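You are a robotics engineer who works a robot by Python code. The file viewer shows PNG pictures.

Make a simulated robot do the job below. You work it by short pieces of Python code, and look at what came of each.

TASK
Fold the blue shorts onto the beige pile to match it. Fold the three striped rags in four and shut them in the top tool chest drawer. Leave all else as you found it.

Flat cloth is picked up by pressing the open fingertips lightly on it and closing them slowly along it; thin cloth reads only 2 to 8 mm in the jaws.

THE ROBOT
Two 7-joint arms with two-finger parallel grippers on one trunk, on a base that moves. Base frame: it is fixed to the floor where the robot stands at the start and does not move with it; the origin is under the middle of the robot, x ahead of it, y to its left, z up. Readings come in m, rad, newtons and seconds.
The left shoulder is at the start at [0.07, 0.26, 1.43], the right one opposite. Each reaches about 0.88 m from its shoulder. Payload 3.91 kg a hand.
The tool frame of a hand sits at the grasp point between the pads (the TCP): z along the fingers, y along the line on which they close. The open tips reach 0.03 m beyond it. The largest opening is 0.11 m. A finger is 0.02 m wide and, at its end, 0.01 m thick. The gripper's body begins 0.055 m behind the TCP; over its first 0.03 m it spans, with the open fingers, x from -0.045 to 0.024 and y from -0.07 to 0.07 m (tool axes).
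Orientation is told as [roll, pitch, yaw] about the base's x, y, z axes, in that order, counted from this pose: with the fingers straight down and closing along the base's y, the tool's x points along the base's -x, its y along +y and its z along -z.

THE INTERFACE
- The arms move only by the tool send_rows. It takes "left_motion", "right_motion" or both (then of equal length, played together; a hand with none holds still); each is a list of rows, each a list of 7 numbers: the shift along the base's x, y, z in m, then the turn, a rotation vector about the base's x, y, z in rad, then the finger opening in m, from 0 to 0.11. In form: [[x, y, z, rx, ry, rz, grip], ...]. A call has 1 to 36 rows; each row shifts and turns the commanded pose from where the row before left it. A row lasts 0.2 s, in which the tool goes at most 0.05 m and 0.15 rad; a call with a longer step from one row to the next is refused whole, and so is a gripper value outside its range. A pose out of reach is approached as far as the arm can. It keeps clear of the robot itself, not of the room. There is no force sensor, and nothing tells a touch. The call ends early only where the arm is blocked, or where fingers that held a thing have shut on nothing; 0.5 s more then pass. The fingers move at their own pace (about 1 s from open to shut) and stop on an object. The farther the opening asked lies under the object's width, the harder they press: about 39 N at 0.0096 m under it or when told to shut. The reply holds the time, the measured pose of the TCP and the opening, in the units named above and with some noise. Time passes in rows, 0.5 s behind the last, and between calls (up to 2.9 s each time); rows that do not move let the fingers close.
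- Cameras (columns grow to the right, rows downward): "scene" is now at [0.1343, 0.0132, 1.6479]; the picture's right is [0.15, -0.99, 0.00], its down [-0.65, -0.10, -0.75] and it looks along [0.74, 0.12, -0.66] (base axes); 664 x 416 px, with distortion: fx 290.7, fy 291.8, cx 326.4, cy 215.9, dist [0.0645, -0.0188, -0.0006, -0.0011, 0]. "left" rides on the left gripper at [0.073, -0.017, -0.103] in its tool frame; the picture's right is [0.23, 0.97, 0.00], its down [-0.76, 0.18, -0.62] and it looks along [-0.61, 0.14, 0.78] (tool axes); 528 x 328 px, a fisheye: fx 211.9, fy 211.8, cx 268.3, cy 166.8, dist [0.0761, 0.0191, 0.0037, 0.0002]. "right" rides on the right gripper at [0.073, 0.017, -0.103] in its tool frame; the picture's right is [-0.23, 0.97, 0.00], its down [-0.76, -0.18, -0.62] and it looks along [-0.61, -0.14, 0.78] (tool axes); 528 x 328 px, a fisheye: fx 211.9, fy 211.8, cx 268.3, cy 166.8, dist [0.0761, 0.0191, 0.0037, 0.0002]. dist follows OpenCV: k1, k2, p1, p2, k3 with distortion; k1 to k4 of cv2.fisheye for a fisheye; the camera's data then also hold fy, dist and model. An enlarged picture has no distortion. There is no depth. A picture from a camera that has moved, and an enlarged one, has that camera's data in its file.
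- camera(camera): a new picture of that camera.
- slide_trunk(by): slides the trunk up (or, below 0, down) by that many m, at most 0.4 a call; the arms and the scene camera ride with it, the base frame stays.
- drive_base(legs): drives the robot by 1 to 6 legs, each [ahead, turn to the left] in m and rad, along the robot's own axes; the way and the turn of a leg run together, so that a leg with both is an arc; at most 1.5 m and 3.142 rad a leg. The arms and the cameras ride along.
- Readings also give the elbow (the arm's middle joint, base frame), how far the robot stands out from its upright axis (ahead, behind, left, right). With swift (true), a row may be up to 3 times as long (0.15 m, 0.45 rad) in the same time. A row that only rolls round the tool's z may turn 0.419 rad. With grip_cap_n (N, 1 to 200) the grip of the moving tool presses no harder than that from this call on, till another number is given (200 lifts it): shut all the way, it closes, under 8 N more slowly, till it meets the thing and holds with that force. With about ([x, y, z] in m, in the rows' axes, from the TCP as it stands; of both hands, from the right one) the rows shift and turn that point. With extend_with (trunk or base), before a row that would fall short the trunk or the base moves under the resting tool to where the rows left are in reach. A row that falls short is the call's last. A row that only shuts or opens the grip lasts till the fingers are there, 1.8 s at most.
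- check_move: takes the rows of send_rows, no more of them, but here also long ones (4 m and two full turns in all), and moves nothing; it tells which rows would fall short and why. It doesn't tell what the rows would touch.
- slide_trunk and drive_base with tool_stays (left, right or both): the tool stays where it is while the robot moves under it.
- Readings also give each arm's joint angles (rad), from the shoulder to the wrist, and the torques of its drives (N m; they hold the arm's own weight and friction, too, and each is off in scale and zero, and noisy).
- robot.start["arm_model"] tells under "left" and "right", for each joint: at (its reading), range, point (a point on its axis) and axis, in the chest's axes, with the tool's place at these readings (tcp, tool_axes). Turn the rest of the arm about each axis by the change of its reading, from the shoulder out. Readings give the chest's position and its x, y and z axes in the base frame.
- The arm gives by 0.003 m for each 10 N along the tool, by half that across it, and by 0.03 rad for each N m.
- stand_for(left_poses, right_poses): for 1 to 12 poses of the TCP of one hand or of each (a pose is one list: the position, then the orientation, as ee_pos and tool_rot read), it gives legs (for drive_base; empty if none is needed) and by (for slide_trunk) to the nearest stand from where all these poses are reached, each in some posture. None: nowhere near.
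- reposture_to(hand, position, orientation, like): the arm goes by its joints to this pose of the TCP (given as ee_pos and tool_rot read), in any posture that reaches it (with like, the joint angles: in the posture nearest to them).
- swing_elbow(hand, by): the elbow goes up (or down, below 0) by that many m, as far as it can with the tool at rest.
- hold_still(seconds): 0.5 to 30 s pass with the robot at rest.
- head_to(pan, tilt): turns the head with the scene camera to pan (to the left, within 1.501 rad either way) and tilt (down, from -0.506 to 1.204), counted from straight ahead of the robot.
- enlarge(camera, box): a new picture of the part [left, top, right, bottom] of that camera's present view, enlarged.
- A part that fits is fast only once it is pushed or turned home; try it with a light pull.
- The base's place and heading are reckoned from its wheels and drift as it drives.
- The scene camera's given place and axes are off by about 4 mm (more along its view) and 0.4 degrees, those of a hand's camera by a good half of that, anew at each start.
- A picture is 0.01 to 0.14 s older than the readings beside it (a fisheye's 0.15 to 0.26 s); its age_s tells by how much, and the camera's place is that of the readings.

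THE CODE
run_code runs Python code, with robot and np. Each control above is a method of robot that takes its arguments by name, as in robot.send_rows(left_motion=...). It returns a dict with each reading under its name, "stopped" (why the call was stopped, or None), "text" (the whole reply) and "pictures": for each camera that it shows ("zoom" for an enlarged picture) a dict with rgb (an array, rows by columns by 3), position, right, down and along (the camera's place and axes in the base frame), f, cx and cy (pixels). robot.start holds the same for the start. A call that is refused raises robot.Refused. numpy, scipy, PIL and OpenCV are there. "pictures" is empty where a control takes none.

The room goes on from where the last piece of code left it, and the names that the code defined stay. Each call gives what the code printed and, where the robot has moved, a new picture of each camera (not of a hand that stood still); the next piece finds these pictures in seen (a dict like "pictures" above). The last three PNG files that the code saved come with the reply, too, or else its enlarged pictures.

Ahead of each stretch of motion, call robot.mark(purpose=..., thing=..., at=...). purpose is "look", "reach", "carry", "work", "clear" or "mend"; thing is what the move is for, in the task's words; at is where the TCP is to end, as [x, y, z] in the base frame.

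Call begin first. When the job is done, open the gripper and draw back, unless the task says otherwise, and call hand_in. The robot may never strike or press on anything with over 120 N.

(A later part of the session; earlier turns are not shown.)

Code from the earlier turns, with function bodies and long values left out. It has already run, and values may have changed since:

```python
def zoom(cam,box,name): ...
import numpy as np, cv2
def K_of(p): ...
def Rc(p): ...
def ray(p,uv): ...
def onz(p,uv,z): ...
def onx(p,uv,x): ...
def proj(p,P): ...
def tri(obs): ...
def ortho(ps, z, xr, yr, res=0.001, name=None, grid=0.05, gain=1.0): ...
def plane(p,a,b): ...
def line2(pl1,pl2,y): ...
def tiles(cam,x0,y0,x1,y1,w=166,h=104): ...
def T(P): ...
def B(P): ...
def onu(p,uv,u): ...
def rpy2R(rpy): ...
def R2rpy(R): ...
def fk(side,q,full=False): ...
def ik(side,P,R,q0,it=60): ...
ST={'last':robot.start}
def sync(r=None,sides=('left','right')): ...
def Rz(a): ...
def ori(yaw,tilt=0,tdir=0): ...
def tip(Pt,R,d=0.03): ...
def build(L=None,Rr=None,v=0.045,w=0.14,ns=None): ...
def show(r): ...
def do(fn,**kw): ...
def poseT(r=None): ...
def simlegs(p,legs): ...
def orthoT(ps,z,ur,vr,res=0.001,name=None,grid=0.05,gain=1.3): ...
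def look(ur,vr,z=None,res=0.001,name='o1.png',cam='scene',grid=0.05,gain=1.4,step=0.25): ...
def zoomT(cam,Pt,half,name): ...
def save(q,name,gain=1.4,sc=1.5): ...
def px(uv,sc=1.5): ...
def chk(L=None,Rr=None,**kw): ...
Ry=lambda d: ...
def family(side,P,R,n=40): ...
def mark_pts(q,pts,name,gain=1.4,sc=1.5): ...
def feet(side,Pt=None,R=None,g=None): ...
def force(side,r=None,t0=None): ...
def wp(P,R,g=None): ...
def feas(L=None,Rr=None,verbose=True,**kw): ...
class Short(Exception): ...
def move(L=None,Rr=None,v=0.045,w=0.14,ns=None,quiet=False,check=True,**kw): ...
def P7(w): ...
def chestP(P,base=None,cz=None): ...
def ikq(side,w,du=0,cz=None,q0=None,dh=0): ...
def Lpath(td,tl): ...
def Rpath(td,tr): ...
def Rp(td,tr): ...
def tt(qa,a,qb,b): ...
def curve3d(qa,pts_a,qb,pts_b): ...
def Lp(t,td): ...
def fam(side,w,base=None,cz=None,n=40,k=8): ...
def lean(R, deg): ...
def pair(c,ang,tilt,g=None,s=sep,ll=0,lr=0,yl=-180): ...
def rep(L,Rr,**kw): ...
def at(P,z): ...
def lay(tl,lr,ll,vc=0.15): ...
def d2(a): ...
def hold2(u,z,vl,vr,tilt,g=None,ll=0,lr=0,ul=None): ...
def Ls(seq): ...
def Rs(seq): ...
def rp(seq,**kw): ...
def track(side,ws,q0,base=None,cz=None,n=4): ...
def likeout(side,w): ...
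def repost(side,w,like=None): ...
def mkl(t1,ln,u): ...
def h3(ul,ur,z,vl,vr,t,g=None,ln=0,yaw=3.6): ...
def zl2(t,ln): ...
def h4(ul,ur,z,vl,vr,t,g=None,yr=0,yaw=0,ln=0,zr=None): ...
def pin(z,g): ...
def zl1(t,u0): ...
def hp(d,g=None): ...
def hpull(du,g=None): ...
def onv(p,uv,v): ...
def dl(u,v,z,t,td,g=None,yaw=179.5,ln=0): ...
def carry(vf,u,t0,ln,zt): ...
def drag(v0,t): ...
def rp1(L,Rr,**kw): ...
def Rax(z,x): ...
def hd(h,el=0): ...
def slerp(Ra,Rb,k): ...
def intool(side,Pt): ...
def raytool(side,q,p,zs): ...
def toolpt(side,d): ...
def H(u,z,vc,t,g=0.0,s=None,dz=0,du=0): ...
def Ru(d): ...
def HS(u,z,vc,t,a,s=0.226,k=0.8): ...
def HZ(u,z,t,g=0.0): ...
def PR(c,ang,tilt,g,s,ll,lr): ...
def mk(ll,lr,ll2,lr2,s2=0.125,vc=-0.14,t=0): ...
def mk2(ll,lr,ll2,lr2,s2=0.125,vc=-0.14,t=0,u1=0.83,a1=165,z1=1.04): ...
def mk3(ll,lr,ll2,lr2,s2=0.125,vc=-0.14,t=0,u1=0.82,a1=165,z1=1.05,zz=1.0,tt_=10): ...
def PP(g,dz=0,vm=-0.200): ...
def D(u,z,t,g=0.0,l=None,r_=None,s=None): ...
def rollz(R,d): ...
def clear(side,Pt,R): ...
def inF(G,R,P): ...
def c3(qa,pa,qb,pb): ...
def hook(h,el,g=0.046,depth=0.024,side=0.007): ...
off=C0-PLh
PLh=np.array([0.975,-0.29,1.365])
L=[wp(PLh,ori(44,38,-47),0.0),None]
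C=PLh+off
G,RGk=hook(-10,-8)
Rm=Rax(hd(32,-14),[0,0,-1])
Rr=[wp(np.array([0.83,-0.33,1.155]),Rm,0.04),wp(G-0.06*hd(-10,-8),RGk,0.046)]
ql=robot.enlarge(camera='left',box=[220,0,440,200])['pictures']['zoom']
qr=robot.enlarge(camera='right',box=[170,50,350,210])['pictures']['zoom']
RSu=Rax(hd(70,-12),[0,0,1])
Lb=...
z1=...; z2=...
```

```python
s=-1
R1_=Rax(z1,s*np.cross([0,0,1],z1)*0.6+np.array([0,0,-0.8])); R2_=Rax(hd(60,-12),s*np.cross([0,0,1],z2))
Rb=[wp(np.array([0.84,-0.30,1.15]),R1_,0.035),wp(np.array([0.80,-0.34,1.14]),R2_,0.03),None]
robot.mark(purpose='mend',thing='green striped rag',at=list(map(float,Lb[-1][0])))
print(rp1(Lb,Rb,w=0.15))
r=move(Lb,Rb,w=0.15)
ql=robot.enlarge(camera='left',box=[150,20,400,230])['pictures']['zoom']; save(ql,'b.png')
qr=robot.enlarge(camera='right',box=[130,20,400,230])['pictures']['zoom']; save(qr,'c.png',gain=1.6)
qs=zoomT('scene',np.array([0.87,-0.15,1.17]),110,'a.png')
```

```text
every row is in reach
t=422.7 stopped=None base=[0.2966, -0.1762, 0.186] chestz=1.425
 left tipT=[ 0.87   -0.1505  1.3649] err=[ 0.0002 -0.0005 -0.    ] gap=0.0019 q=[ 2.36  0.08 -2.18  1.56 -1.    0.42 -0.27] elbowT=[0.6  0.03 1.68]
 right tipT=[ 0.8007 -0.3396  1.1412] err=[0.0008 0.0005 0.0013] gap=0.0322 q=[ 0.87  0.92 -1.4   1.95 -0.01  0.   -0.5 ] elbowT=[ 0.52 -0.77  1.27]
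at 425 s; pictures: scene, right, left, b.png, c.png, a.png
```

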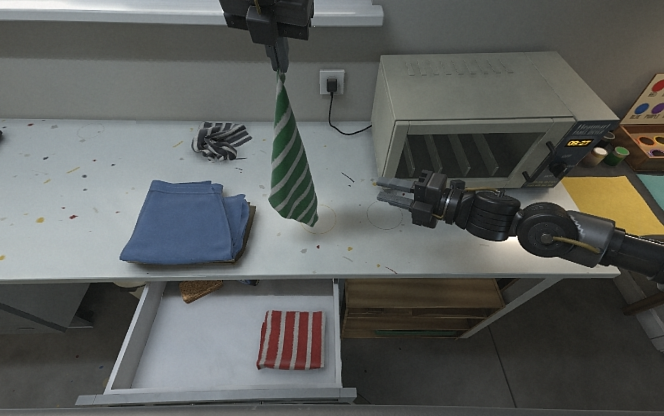

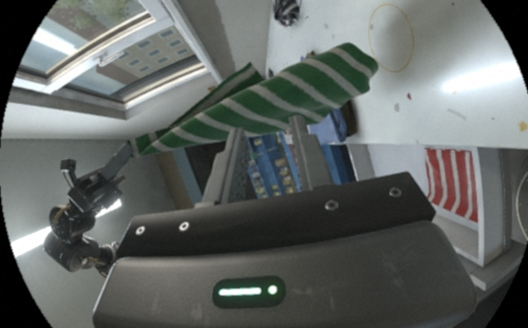

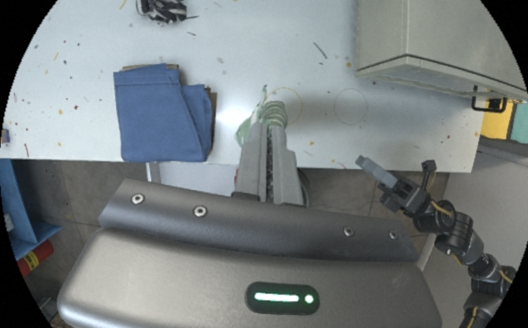

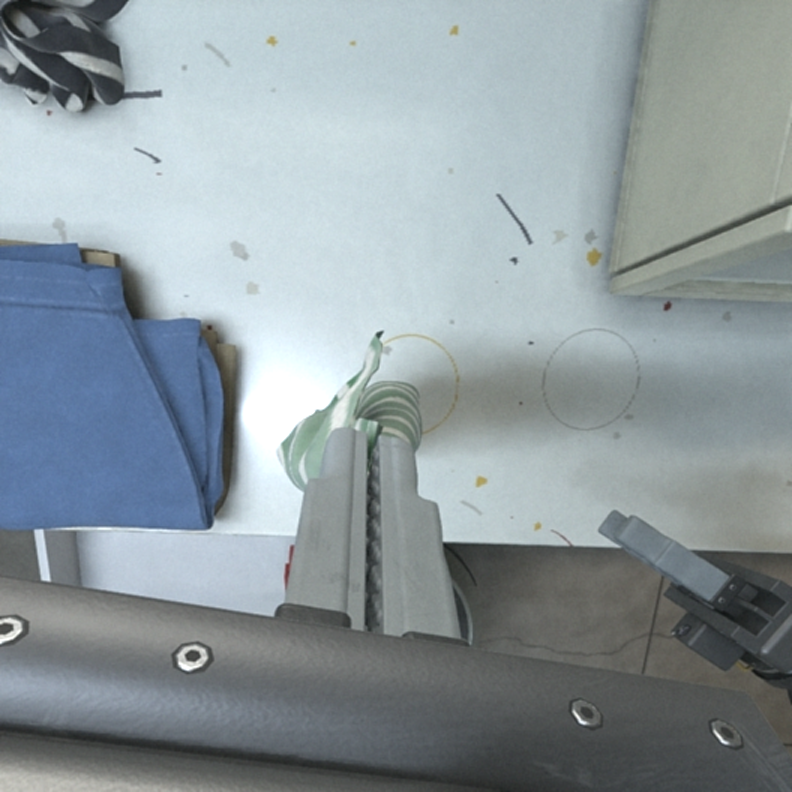

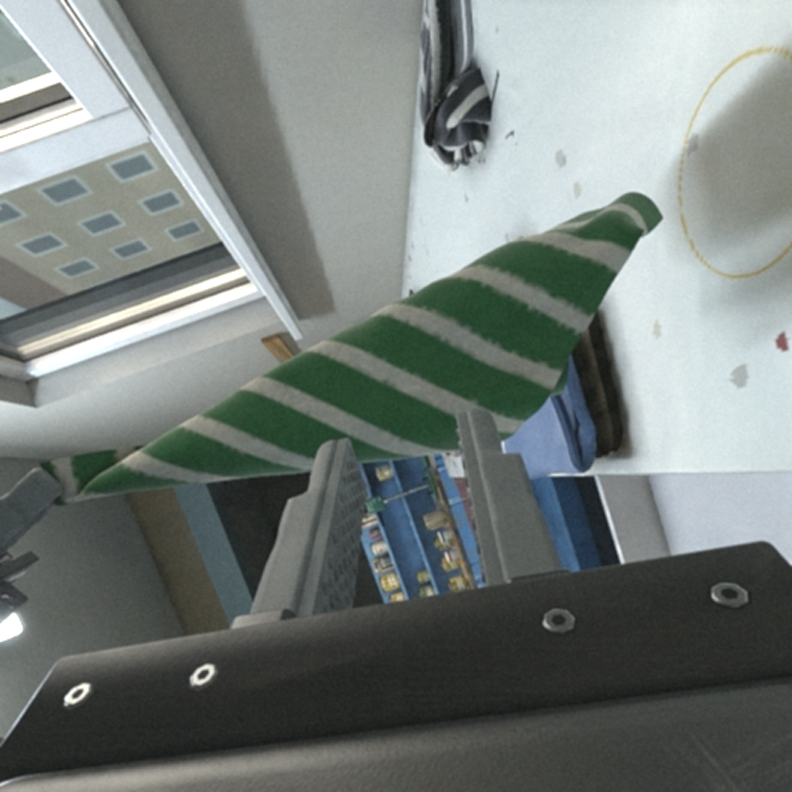

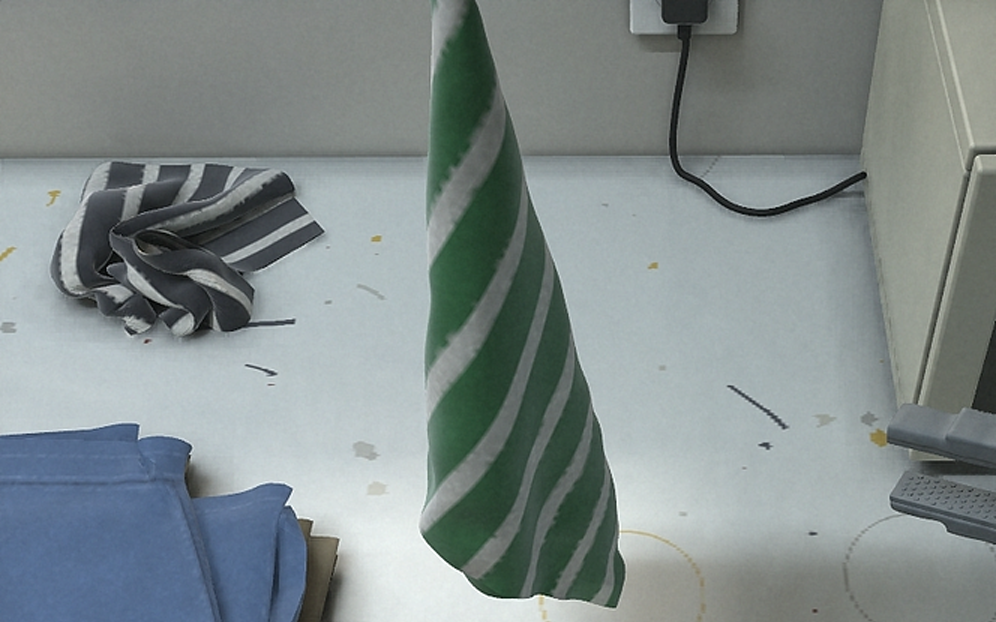

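```python
Lb=[wp(np.array([0.87,-0.15,1.365]),ori(-250,22,0),0.0),wp(np.array([0.87,-0.15,1.365]),ori(-310,22,0),0.0)]
Rb=[wp(np.array([0.80,-0.345,1.135]),slerp(R2_,RSu,0.5),0.03),wp(np.array([0.81,-0.35,1.13]),RSu,0.03)]
print(rp1(Lb,Rb,w=0.15))
r=move(Lb,Rb,w=0.13)
```

```text
every row is in reach
t=429.8 stopped=None base=[0.2966, -0.1762, 0.186] chestz=1.425
 left tipT=[ 0.8699 -0.1499  1.3652] err=[-0.0003 -0.      0.0002] gap=0.0019 q=[ 2.4   0.06 -2.25  1.58 -0.92  0.44 -2.33] elbowT=[0.6  0.03 1.69]
 right tipT=[ 0.8112 -0.3496  1.1309] err=[0.0011 0.0007 0.0011] gap=0.0322 q=[ 1.06  0.9  -1.62  1.78  0.02  0.3  -2.07] elbowT=[ 0.55 -0.77  1.3 ]
at 430 s; pictures: scene, right, left
```

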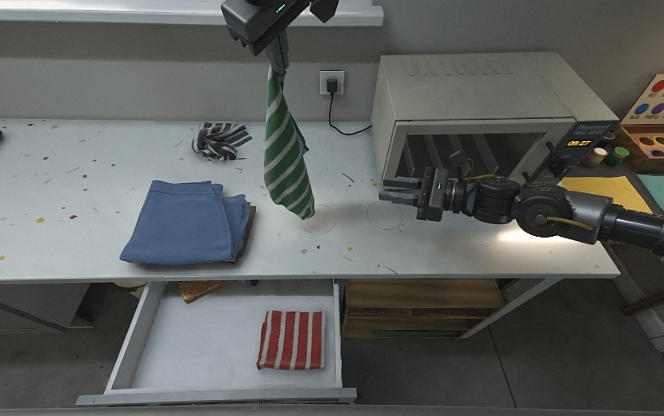

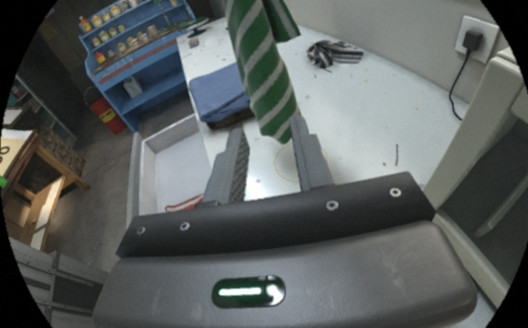

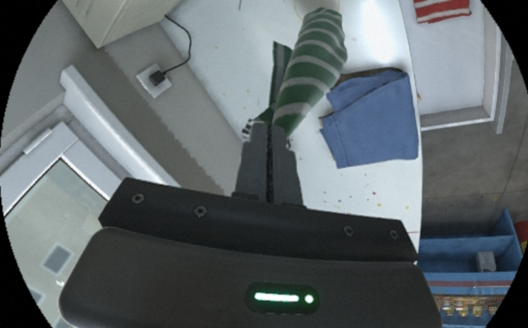

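```python
ql=robot.enlarge(camera='left',box=[150,0,400,210])['pictures']['zoom']; save(ql,'b.png')
qr=robot.enlarge(camera='right',box=[160,20,360,220])['pictures']['zoom']; save(qr,'c.png',gain=1.6)
qs=zoomT('scene',np.array([0.87,-0.15,1.17]),110,'a.png')
```

```text
at 432 s; pictures: b.png, c.png, a.png
```

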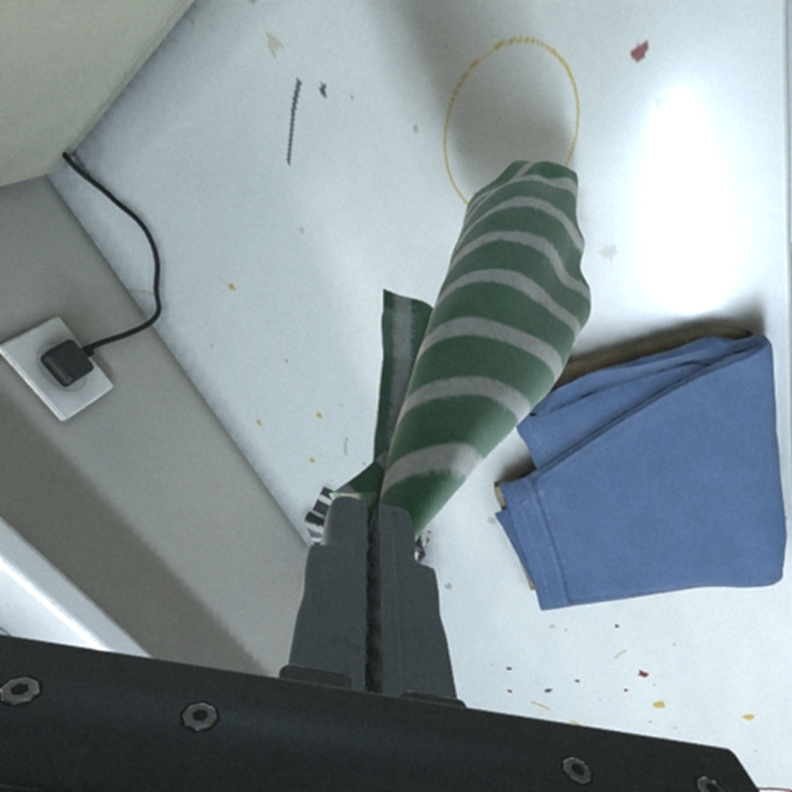

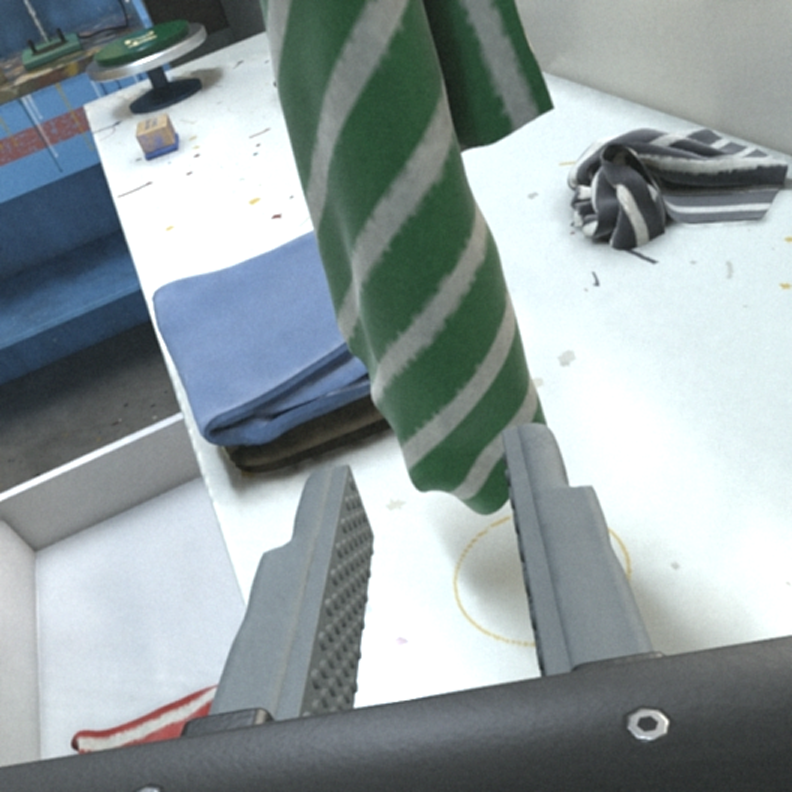

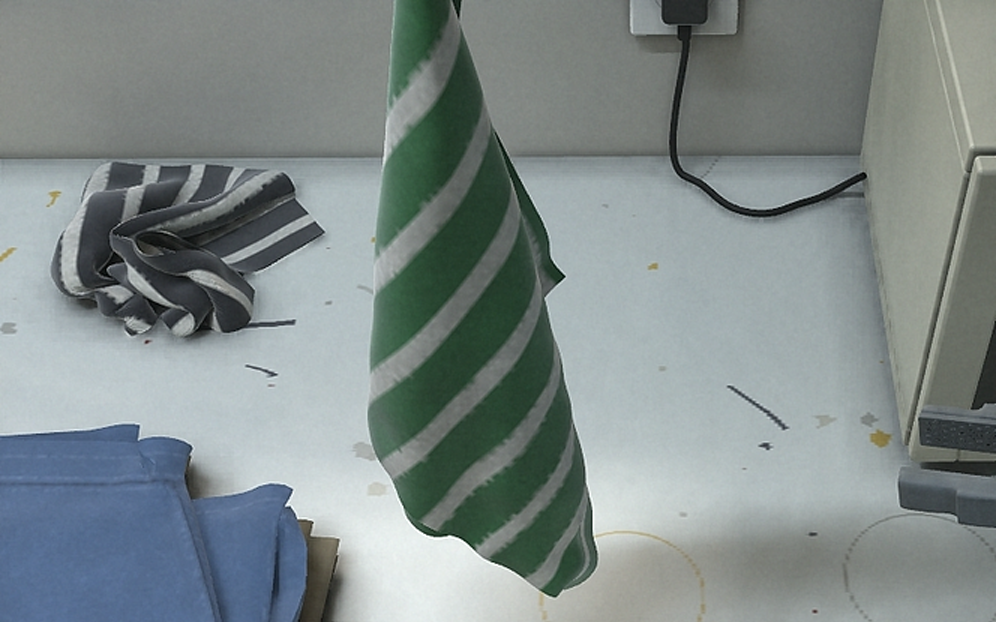

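```python
C=tt(qs,(564,277),qr,(553,106)); tt(ql,(384,290),qr,(553,106))
print('long'); tt(ql,(395,294),qr,(538,117)); tt(ql,(413,298),qr,(513,131)); 
print(c3(ql,[(420,300),(432,305)],qr,[(553,106),(513,131),(490,143),(463,150)]))
print('short'); print(c3(qs,[(551,255),(545,232),(520,180),(495,128)],qr,[(553,106),(547,85),(530,55),(518,15),(513,0)]))
print(c3(qs,[(551,255),(545,232),(520,180),(495,128)],ql,[(384,290),(382,330),(383,355),(378,410),(374,460)]))
```

```text
[ 0.9356 -0.1783  1.1332] miss 0.0028
[ 0.9411 -0.1697  1.1296] miss 0.0039
long
[ 0.9368 -0.1643  1.1261] miss 0.0040
[ 0.9283 -0.157   1.1223] miss 0.0040
[[ 0.927  -0.1545  1.1209  0.    ]
 [ 0.9219 -0.1482  1.1181  0.    ]]
short
[[ 0.9274 -0.1733  1.1572  0.    ]
 [ 0.9279 -0.1706  1.1686  0.0026]
 [ 0.9427 -0.1563  1.1747  0.0147]
 [ 0.9564 -0.1426  1.1815  0.0268]]
[[ 0.9333 -0.1727  1.1522  0.    ]
 [ 0.9264 -0.1713  1.1733  0.    ]
 [ 0.9165 -0.1625  1.2131  0.    ]
 [ 0.9079 -0.1544  1.2487  0.    ]]
at 432 s; pictures: none, as the robot has not moved
```

```python
def zl(yl,yl2=None,tm=1.0):
    yl2=yl if yl2 is None else yl2
    pts=[(0.80,1.29,20,yl),(0.86,1.165,25,yl),(0.93,1.10,30,yl2),(1.025,0.997,42,yl2),(0.93,1.015,42,yl2),(0.82,0.968,42,yl),(0.755,0.92,42,yl)]
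    return [wp(np.array([u,-0.066,z]),ori(y,t*tm,0),0.0) for u,z,t,y in pts]
for y in (-330,-345,-360,-375,-390):
    print(y,rp1(zl(y),None)[:200])
```

```text
-330 every row is in reach
-345 left hand would fall short: row 13, 14, 15, 16 (row 13: joint 3, 7 at its end; short by 0.013 m and 0.017 rad; AP)
-360 left hand would fall short: row 8, 10, 12, 13, 14, 15, 16, 17, 18, 25, 26 (row 8: joint 3, 7 at its end; short by 0.012 m and 0.017 rad; AP)
-375 left hand would fall short: row 8, 9, 11, 13, 14, 15, 16, 17, 18, 19, 20, 28 (row 8: joint 3, 7 at its end; short by 0.015 m and 0.14 rad; AP)
-390 left hand would fall short: row 7, 8, 9, 10, 12, 14, 15, 16, 17, 18, 19, 20, 21, 29 (row 7: joint 3, 7 at its end; short by 0.01 m and 0.105 rad; AP)
at 432 s; pictures: scene
```

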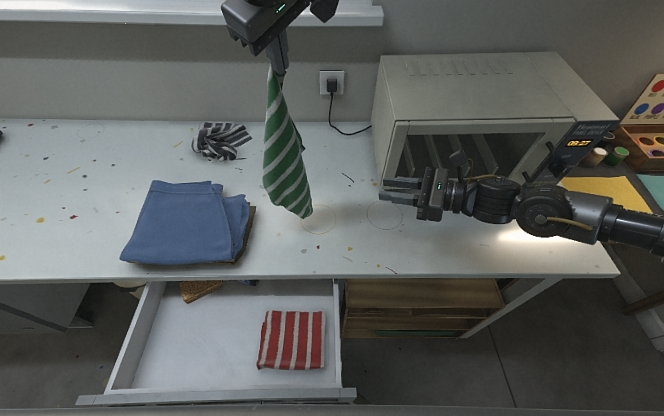

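```python
Lb=[wp(np.array([0.80,-0.13,1.365]),ori(-355,18,0),0.0)]
RG2=Rax(hd(100,-12),[-0.2,0.1,1])
Rb=[wp(np.array([0.865,-0.275,1.15]),RG2,0.03)]
print(rp1(Lb,Rb+[wp(np.array([0.845,-0.165,1.135]),RG2,0.03)]) if False else rp1(Lb+[None],Rb+[wp(np.array([0.845,-0.165,1.135]),RG2,0.03)]))
robot.mark(purpose='reach',thing='green striped rag',at=list(map(float,tip(np.array([0.85,-0.165,1.135]),RG2))))
r=move(Lb,Rb,w=0.12)
```

```text
every row is in reach
t=433.8 stopped=None base=[0.2966, -0.1762, 0.186] chestz=1.425
 left tipT=[ 0.7995 -0.1301  1.3651] err=[-0.0007 -0.0002  0.0001] gap=0.0019 q=[ 2.53  0.12 -2.28  1.84 -0.82  0.46 -2.96] elbowT=[0.56 0.05 1.72]
 right tipT=[ 0.8661 -0.2745  1.1517] err=[0.001  0.0007 0.0017] gap=0.0322 q=[ 1.31  0.46 -1.77  1.08 -0.16  1.05 -2.27] elbowT=[ 0.66 -0.63  1.33]
at 434 s; pictures: scene, right, left
```

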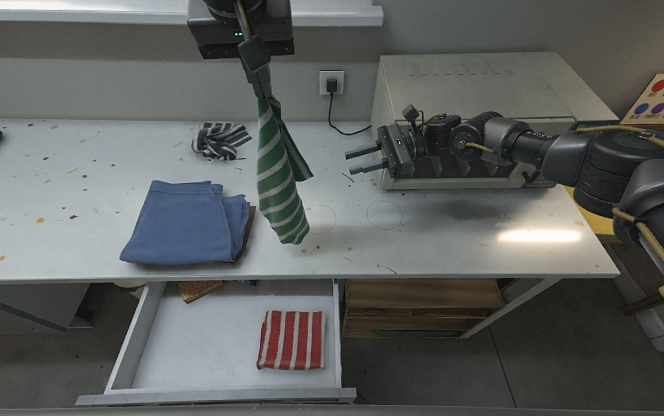

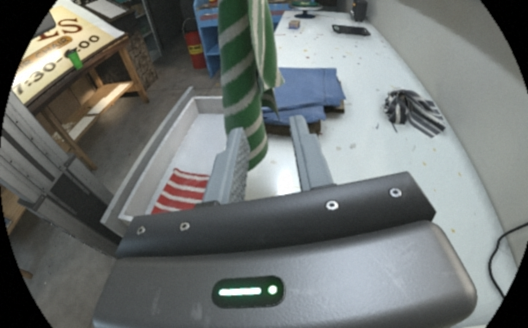

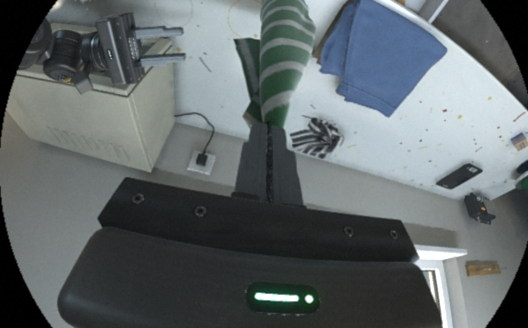

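```python
ql=robot.enlarge(camera='left',box=[170,0,370,180])['pictures']['zoom']; save(ql,'b.png')
qr=robot.enlarge(camera='right',box=[180,20,360,200])['pictures']['zoom']; save(qr,'c.png',gain=1.5)
qs=zoomT('scene',np.array([0.84,-0.17,1.15]),50,'a.png')
```

```text
at 438 s; pictures: b.png, c.png, a.png
```

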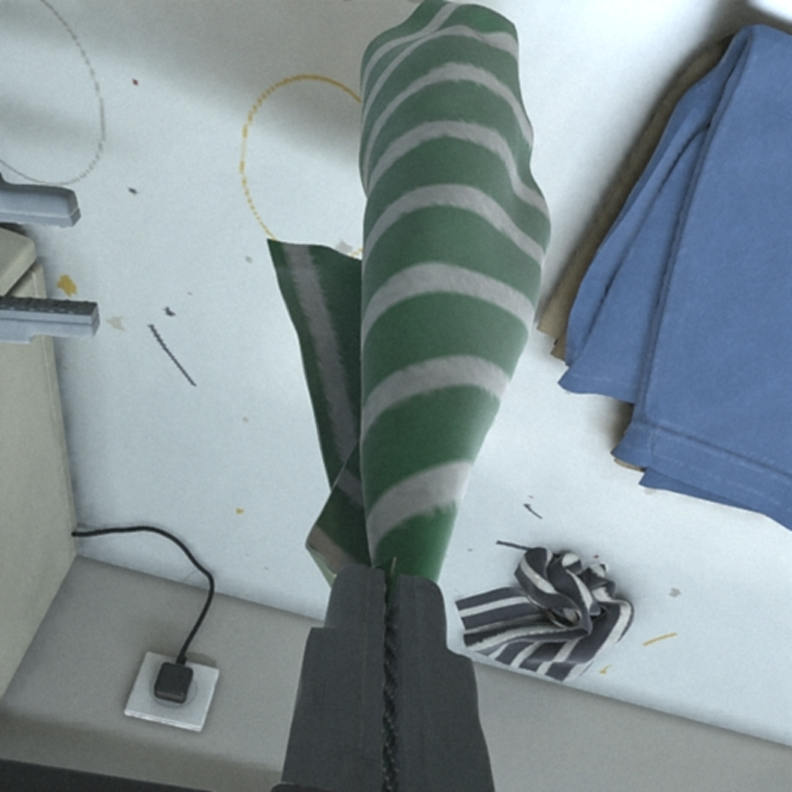

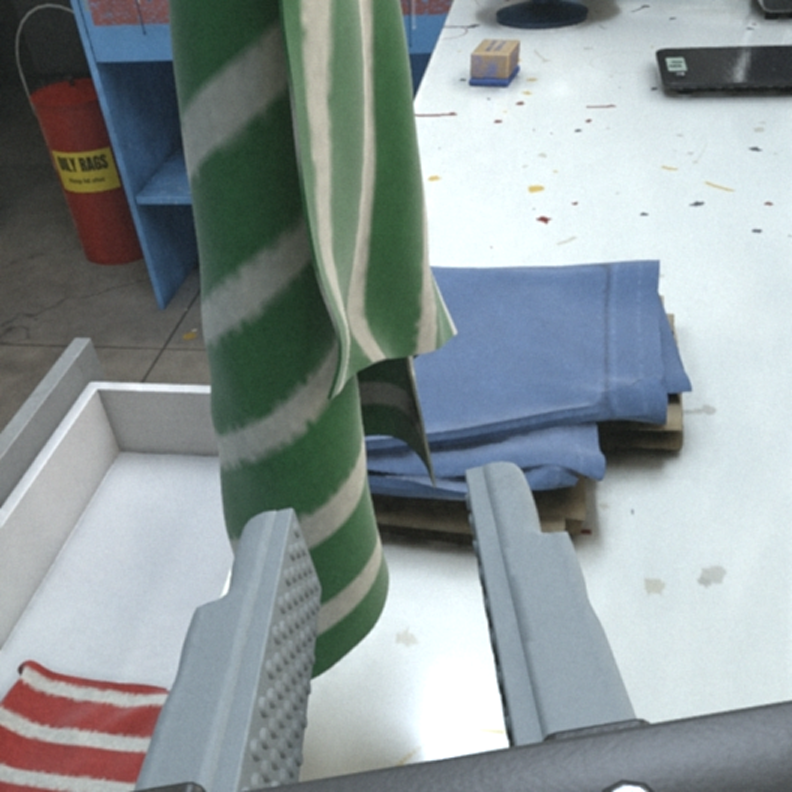

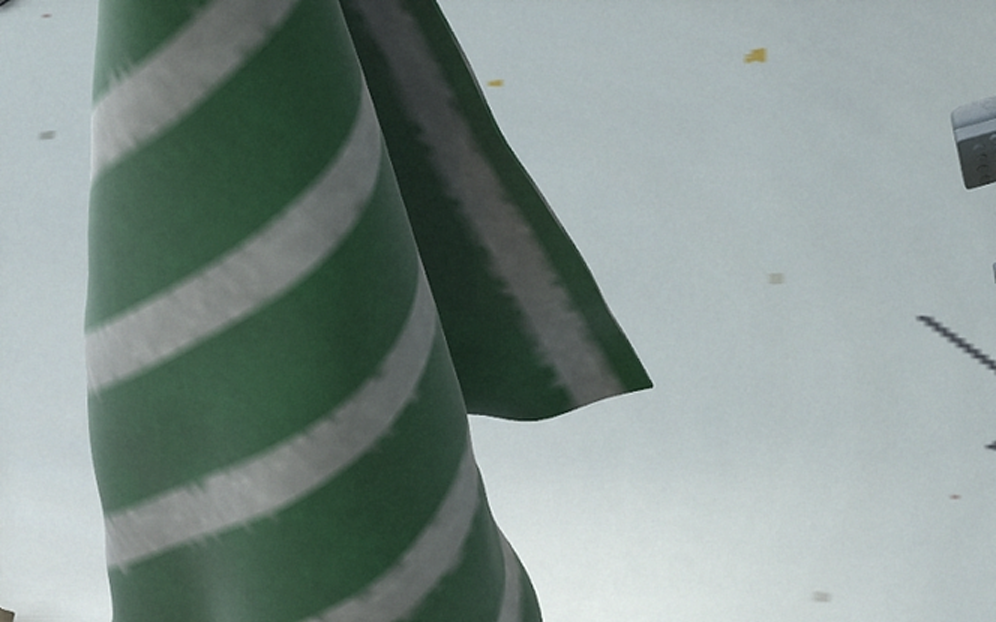

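```python
C=tt(qs,(653,386),qr,(331,397)); C2=tt(ql,(268,240),qr,(331,397)); C=(C+C2)/2
E1=tt(qs,(578,407),qr,(347,378)); E2=tt(qs,(520,420),qr,(362,368))
se=c3(qs,[(625,335),(590,270),(550,205)],qr,[(331,397),(340,360),(335,330),(320,285),(308,220),(297,140),(288,60)]); print(se)
a=(E2-C)/np.linalg.norm(E2-C); b=(se[1,:3]-C); b-=a*(a@b); b/=np.linalg.norm(b); print(a,b)
RG2=Rax(a,b); G=C+0.021*a+0.0095*b
Rb=[wp(G-0.05*a,RG2,0.028),wp(G,RG2,0.026)]
print(G,rp1(None,Rb)); clear('right',G,RG2)
```

```text
[ 0.8359 -0.2026  1.1329] miss 0.0030
[ 0.8385 -0.1984  1.1333] miss 0.0056
[ 0.8357 -0.1847  1.1271] miss 0.0046
[ 0.8369 -0.1707  1.1219] miss 0.0054
[[ 0.8391 -0.1974  1.1444  0.    ]
 [ 0.8336 -0.191   1.1706  0.    ]
 [ 0.8309 -0.1837  1.1926  0.    ]]
[-0.0083  0.9361 -0.3515] [-0.0938  0.3493  0.9323]
[ 0.8361 -0.1775  1.1346] every row is in reach
cam [ 0.847 -0.276  1.251] body min [ 0.767 -0.308  1.117] max [ 0.909 -0.246  1.205]
at 438 s; pictures: scene
```

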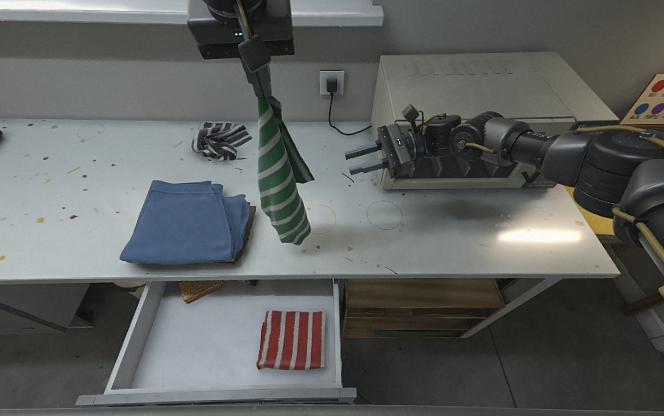

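```python
G=C+0.018*a+0.0095*b
r=move(None,[wp(G-0.045*a,RG2,0.028),wp(G,RG2,0.024)],v=0.03)
qr=robot.enlarge(camera='right',box=[215,75,315,175])['pictures']['zoom']; save(qr,'c.png',gain=1.5)
qs=zoomT('scene',C,28,'a.png'); save(qs,'a.png',gain=1.8)
```

```text
t=440.2 stopped=None base=[0.2966, -0.1762, 0.186] chestz=1.425
 left tipT=[ 0.7993 -0.131   1.3652] err=[-0.0007 -0.0011  0.0002] gap=0.0019 q=[ 2.53  0.12 -2.28  1.84 -0.82  0.46 -2.95] elbowT=[0.56 0.05 1.72]
 right tipT=[ 0.8374 -0.1806  1.1367] err=[ 0.0012 -0.0001  0.0011] gap=0.0232 q=[ 1.31  0.42 -1.73  1.4  -0.23  0.48 -2.11] elbowT=[ 0.67 -0.62  1.33]
at 441 s; pictures: scene, right, c.png, a.png
```

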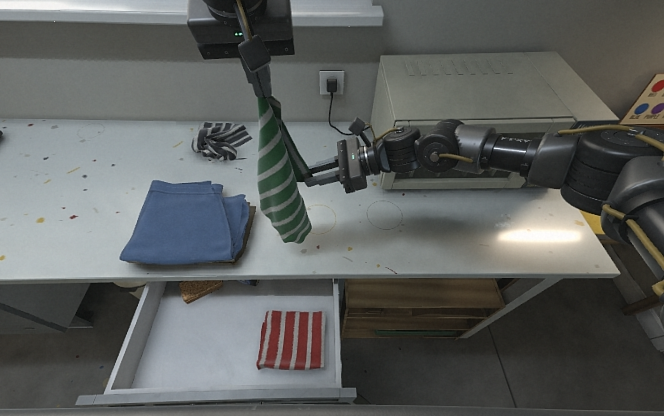

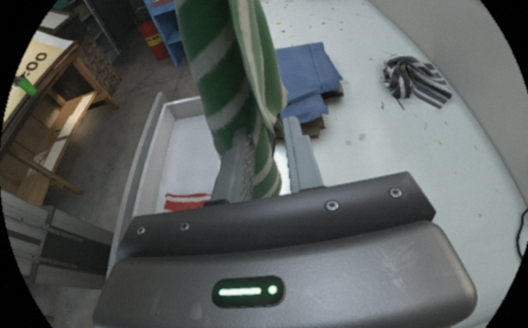

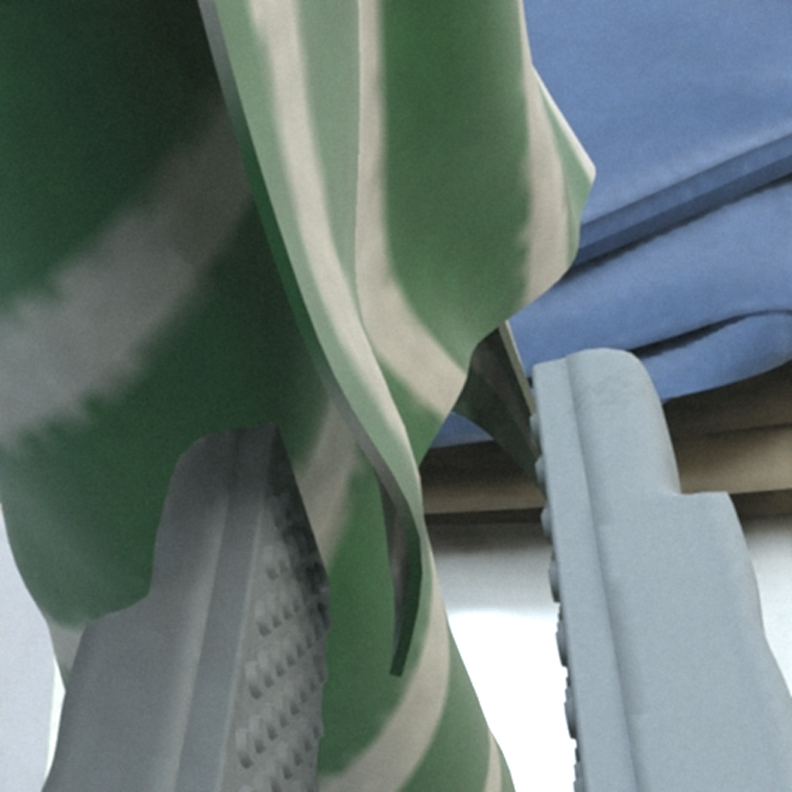

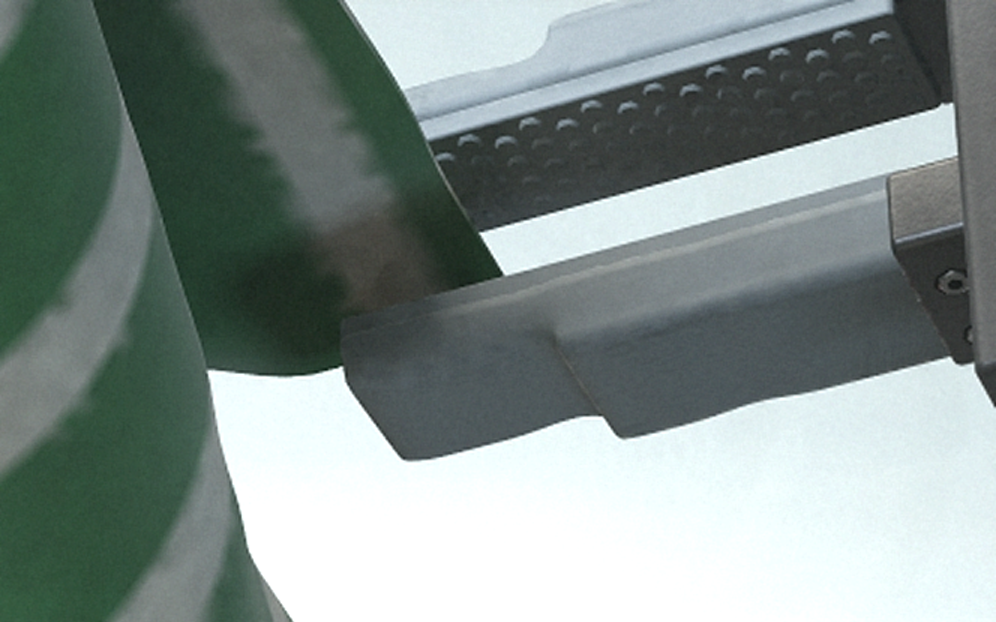

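```python
r=move(None,[wp(G,RG2,0.0)],quiet=True)
RRh=ori(270,20,0)
Lb=[wp(np.array([0.80,-0.10,1.345]),ori(-365,18,0),0.0),wp(np.array([0.80,-0.072,1.305]),ori(-378,18,0),0.0)]
Rb=[wp(np.array([0.825,-0.275,1.205]),slerp(RG2,RRh,0.5),0.0),wp(np.array([0.80,-0.327,1.298]),RRh,0.0)]
print(rp1(Lb,Rb))
robot.mark(purpose='work',thing='green striped rag',at=list(map(float,Rb[-1][0])))
r=move(Lb,Rb,v=0.035)
ql=robot.enlarge(camera='left',box=[100,0,350,200])['pictures']['zoom']; save(ql,'b.png')
qr=robot.enlarge(camera='right',box=[130,0,400,200])['pictures']['zoom']; save(qr,'c.png',gain=1.5)
qs=zoomT('scene',np.array([0.80,-0.19,1.15]),120,'a.png')
```

```text
left hand would fall short: row 5, 6, 7, 8, 9, 10 (row 5: joint 3, 7 at its end; short by 0.009 m and 0.035 rad; AP)
10 rows; left hand would fall short: row 5, 6, 7, 8, 9, 10 (row 5: joint 3, 7 at its end (1 is at the shoulder); short by 0.009 m and 0.035 rad; another posture of the arm reaches the last pose; with extend_with the robot looks for a place from which the rows are in reach)
Traceback (most recent call last):
  File "code208", line 8, in <module>
    r=move(Lb,Rb,v=0.035)
  File "code23", line 11, in move
    if check and not feas(L,Rr,v=v,w=w,ns=ns): raise Short()
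                                               ^^^^^^^^^^^^^
Short
at 442 s; pictures: scene, right
```

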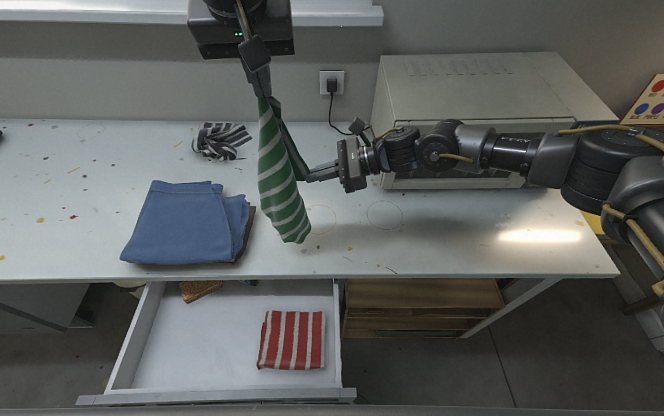

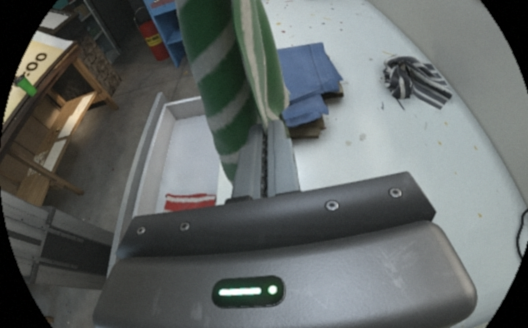

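```python
print(ST['last']['right_finger_gap'])
for t,td in [(18,0),(30,0),(45,0),(25,-45),(25,45),(10,0),(35,30)]:
    by=None
    for y in (-400,-390,-380,-372,-365,-360,-355,-350):
        Lb=[wp(np.array([0.80,-0.10,1.345]),ori((y-355)/2,(t+18)/2,td/2),0.0),wp(np.array([0.80,-0.072,1.305]),ori(y,t,td),0.0)]
        if feas(Lb,Rb,verbose=False,v=0.035): by=y; break
    print(t,td,by)
```

```text
0.0019
18 0 -355
30 0 -365
45 0 -372
25 -45 -350
25 45 -360
10 0 -355
35 30 -365
at 442 s; pictures: scene
```

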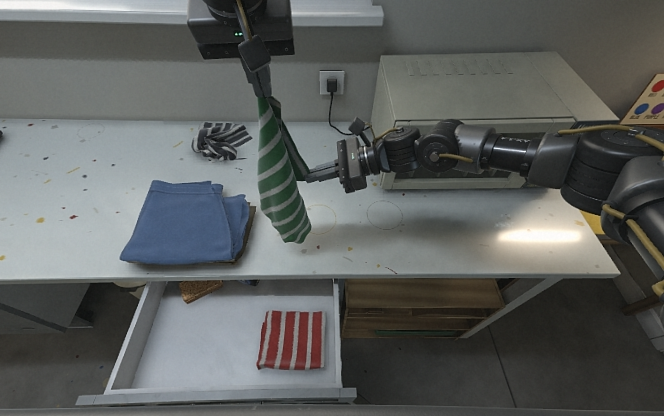

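```python
Lb=[wp(np.array([0.80,-0.10,1.345]),ori(-357,22,0),0.0),wp(np.array([0.79,-0.074,1.305]),ori(-360,27,0),0.0)]
r=move(Lb,Rb,v=0.035)
ql=robot.enlarge(camera='left',box=[100,0,350,200])['pictures']['zoom']; save(ql,'b.png')
qr=robot.enlarge(camera='right',box=[130,0,400,200])['pictures']['zoom']; save(qr,'c.png',gain=1.5)
qs=zoomT('scene',np.array([0.80,-0.19,1.15]),120,'a.png')
```

```text
t=444.9 stopped=None base=[0.2966, -0.1762, 0.186] chestz=1.425
 left tipT=[ 0.789  -0.0751  1.3049] err=[-0.0009 -0.0008 -0.0001] gap=0.0019 q=[ 2.45  0.27 -2.28  2.14 -0.86  0.04 -2.98] elbowT=[0.58 0.11 1.7 ]
 right tipT=[ 0.8013 -0.323   1.3007] err=[0.0004 0.0042 0.0026] gap=0.0019 q=[ 2.19  0.23 -1.91  1.89 -1.23  0.16 -1.5 ] elbowT=[ 0.64 -0.55  1.63]
at 447 s; pictures: scene, right, left, b.png, c.png, a.png
```

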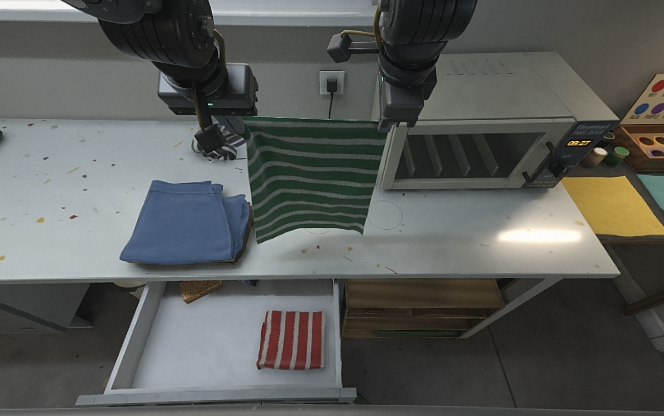

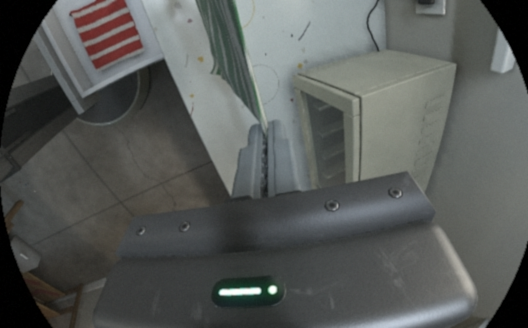

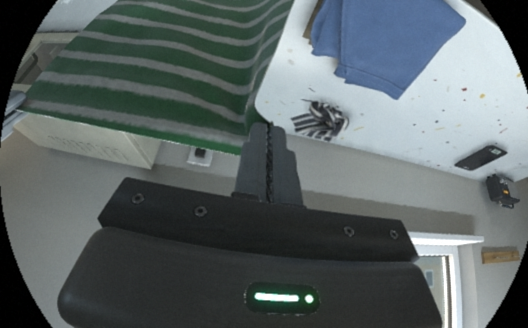

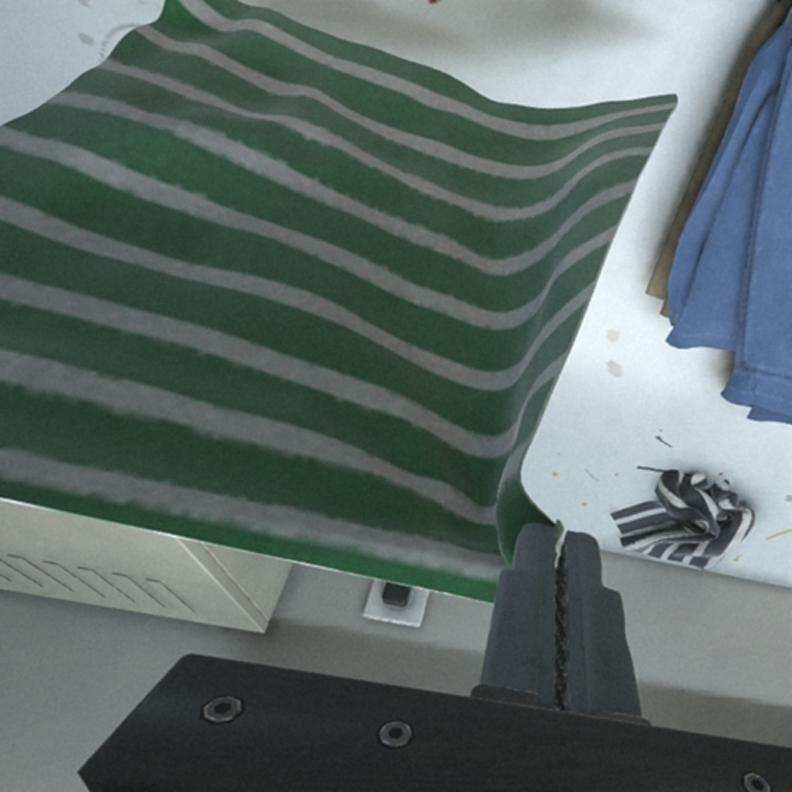

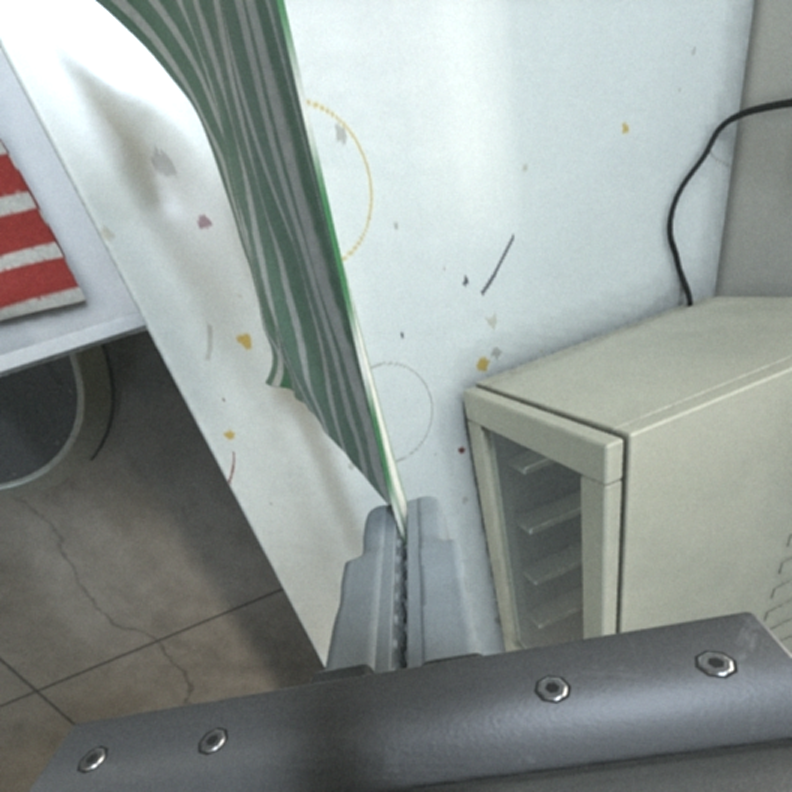

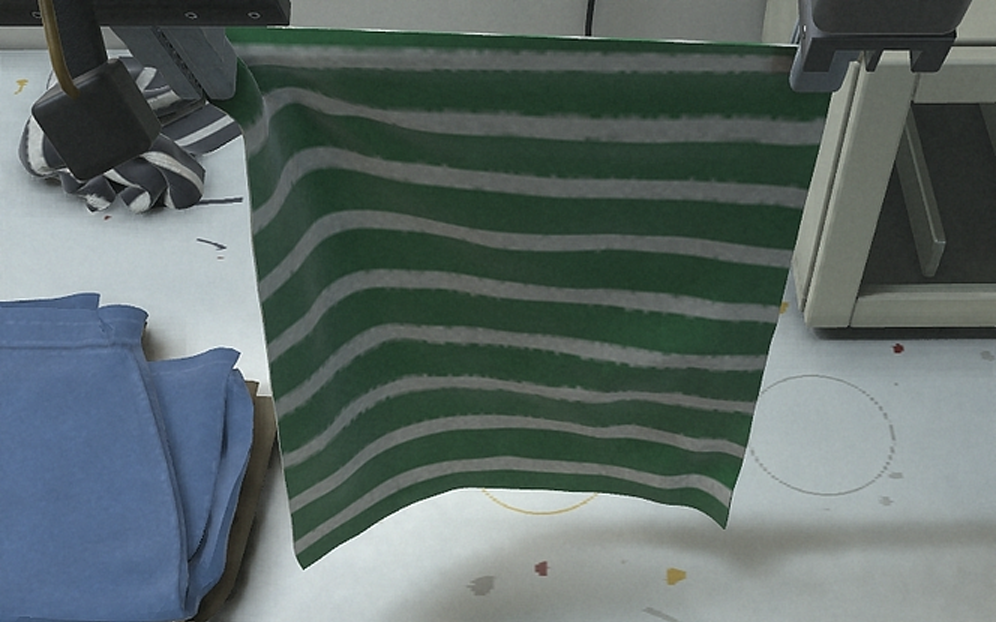

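```python
tt(qs,(303,569),ql,(677,95)); tt(qs,(725,527),qr,(266,383))
print(c3(qs,[(350,540),(400,508),(460,489),(520,488),(600,491),(660,497)],ql,[(677,95),(610,104),(540,108),(490,100),(440,70),(370,48),(300,25),(240,3)]))
print('top edge',c3(qs,[(300,29),(400,32),(600,39),(750,44)],ql,[(492,601),(400,582),(300,561),(150,530),(0,498)]))
def HG(u,z,t,yl,g=0.0,s=0.245,vc=-0.2,du=-0.015,dz=0.0,tl=None):
    return wp(np.array([u+du,vc+s/2,z+dz]),ori(yl,t if tl is None else tl,0),g),wp(np.array([u,vc-s/2,z]),ori(270,t,0),g)
for y1 in (-355,-350,-345,-340,-335):
    seq=[HG(0.79,1.265,22,-356,tl=27),HG(0.81,1.215,22,-355,tl=27),HG(0.855,1.165,26,min(y1,-348)),HG(0.92,1.10,32,min(y1,-342)),HG(0.98,1.04,40,y1),HG(1.022,0.997,46,y1)]
    print(y1,rp(seq)[:160])
```

```text
[ 0.8252 -0.0286  0.8399] miss 0.0005
[ 0.7868 -0.3257  0.9606] miss 0.0020
[[ 0.8252 -0.0698  0.8813  0.0001]
 [ 0.8215 -0.1109  0.9289  0.0002]
 [ 0.8203 -0.1535  0.9542  0.    ]
 [ 0.8075 -0.194   0.9745  0.0001]
 [ 0.8102 -0.2453  0.9669  0.    ]
 [ 0.8149 -0.2849  0.9522  0.0001]]
top edge [[ 0.8054 -0.1173  1.3183  0.    ]
 [ 0.8028 -0.1583  1.3187  0.    ]
 [ 0.8064 -0.2396  1.3137  0.001 ]
 [ 0.8703 -0.3105  1.2725  0.0079]]
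-355 left hand would fall short: row 8, 9, 10, 11, 12 (row 8: joint 3, 7 at its end; short by 0.031 m and 0.035 rad; AP)
-350 left hand would fall short: row 9, 10, 11, 12 (row 9: joint 3, 7 at its end; short by 0.021 m and 0.035 rad; AP)
-345 left hand would fall short: row 10, 11, 12 (row 10: joint 3, 7 at its end; short by 0.012 m and 0.017 rad; AP)
-340 left hand would fall short: row 12 (row 12: joint 3, 7 at its end; short by 0.031 m and 0.052 rad; AP)
-335 every row is in reach
at 449 s; pictures: scene
```

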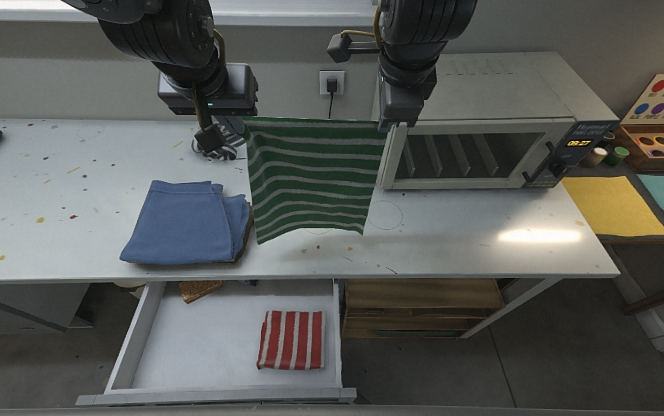

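```python
y1=-335
def HG(u,z,t,yl,g=0.0,s=0.246,vc=-0.205,du=-0.014,dz=-0.004,tl=None):
    return wp(np.array([u+du,vc+s/2,z+dz]),ori(yl,t if tl is None else tl,0),g),wp(np.array([u,vc-s/2,z]),ori(270,t,0),g)
seq=[HG(0.79,1.27,22,-356,tl=27),HG(0.81,1.22,22,-355,tl=27),HG(0.855,1.168,26,-348),HG(0.92,1.10,32,-342),HG(0.98,1.04,40,y1),HG(1.025,0.997,46,y1)]
robot.mark(purpose='work',thing='green striped rag',at=list(map(float,seq[-1][1][0])))
r=move(Ls(seq),Rs(seq),v=0.03)
look((0.68,1.06),(-0.42,0.02),z=0.902,res=0.0005,name='o1.png')
ql=robot.enlarge(camera='left',box=[150,50,350,200])['pictures']['zoom']; save(ql,'b.png')
```

```text
t=452.6 stopped=None base=[0.2966, -0.1762, 0.186] chestz=1.426
 left tipT=[ 1.0096 -0.0853  0.9937] err=[-0.0008 -0.0032  0.0007] gap=0.0019 q=[ 1.54  0.06 -2.55  1.16 -0.39 -0.46 -3.02] elbowT=[0.7  0.03 1.39]
 right tipT=[ 1.0254 -0.325   1.0011] err=[-0.0002  0.003   0.0041] gap=0.0019 q=[ 1.42  0.04 -2.21  0.98 -0.53 -0.49 -2.15] elbowT=[ 0.7  -0.48  1.35]
at 453 s; pictures: scene, right, left, o1.png, b.png
```

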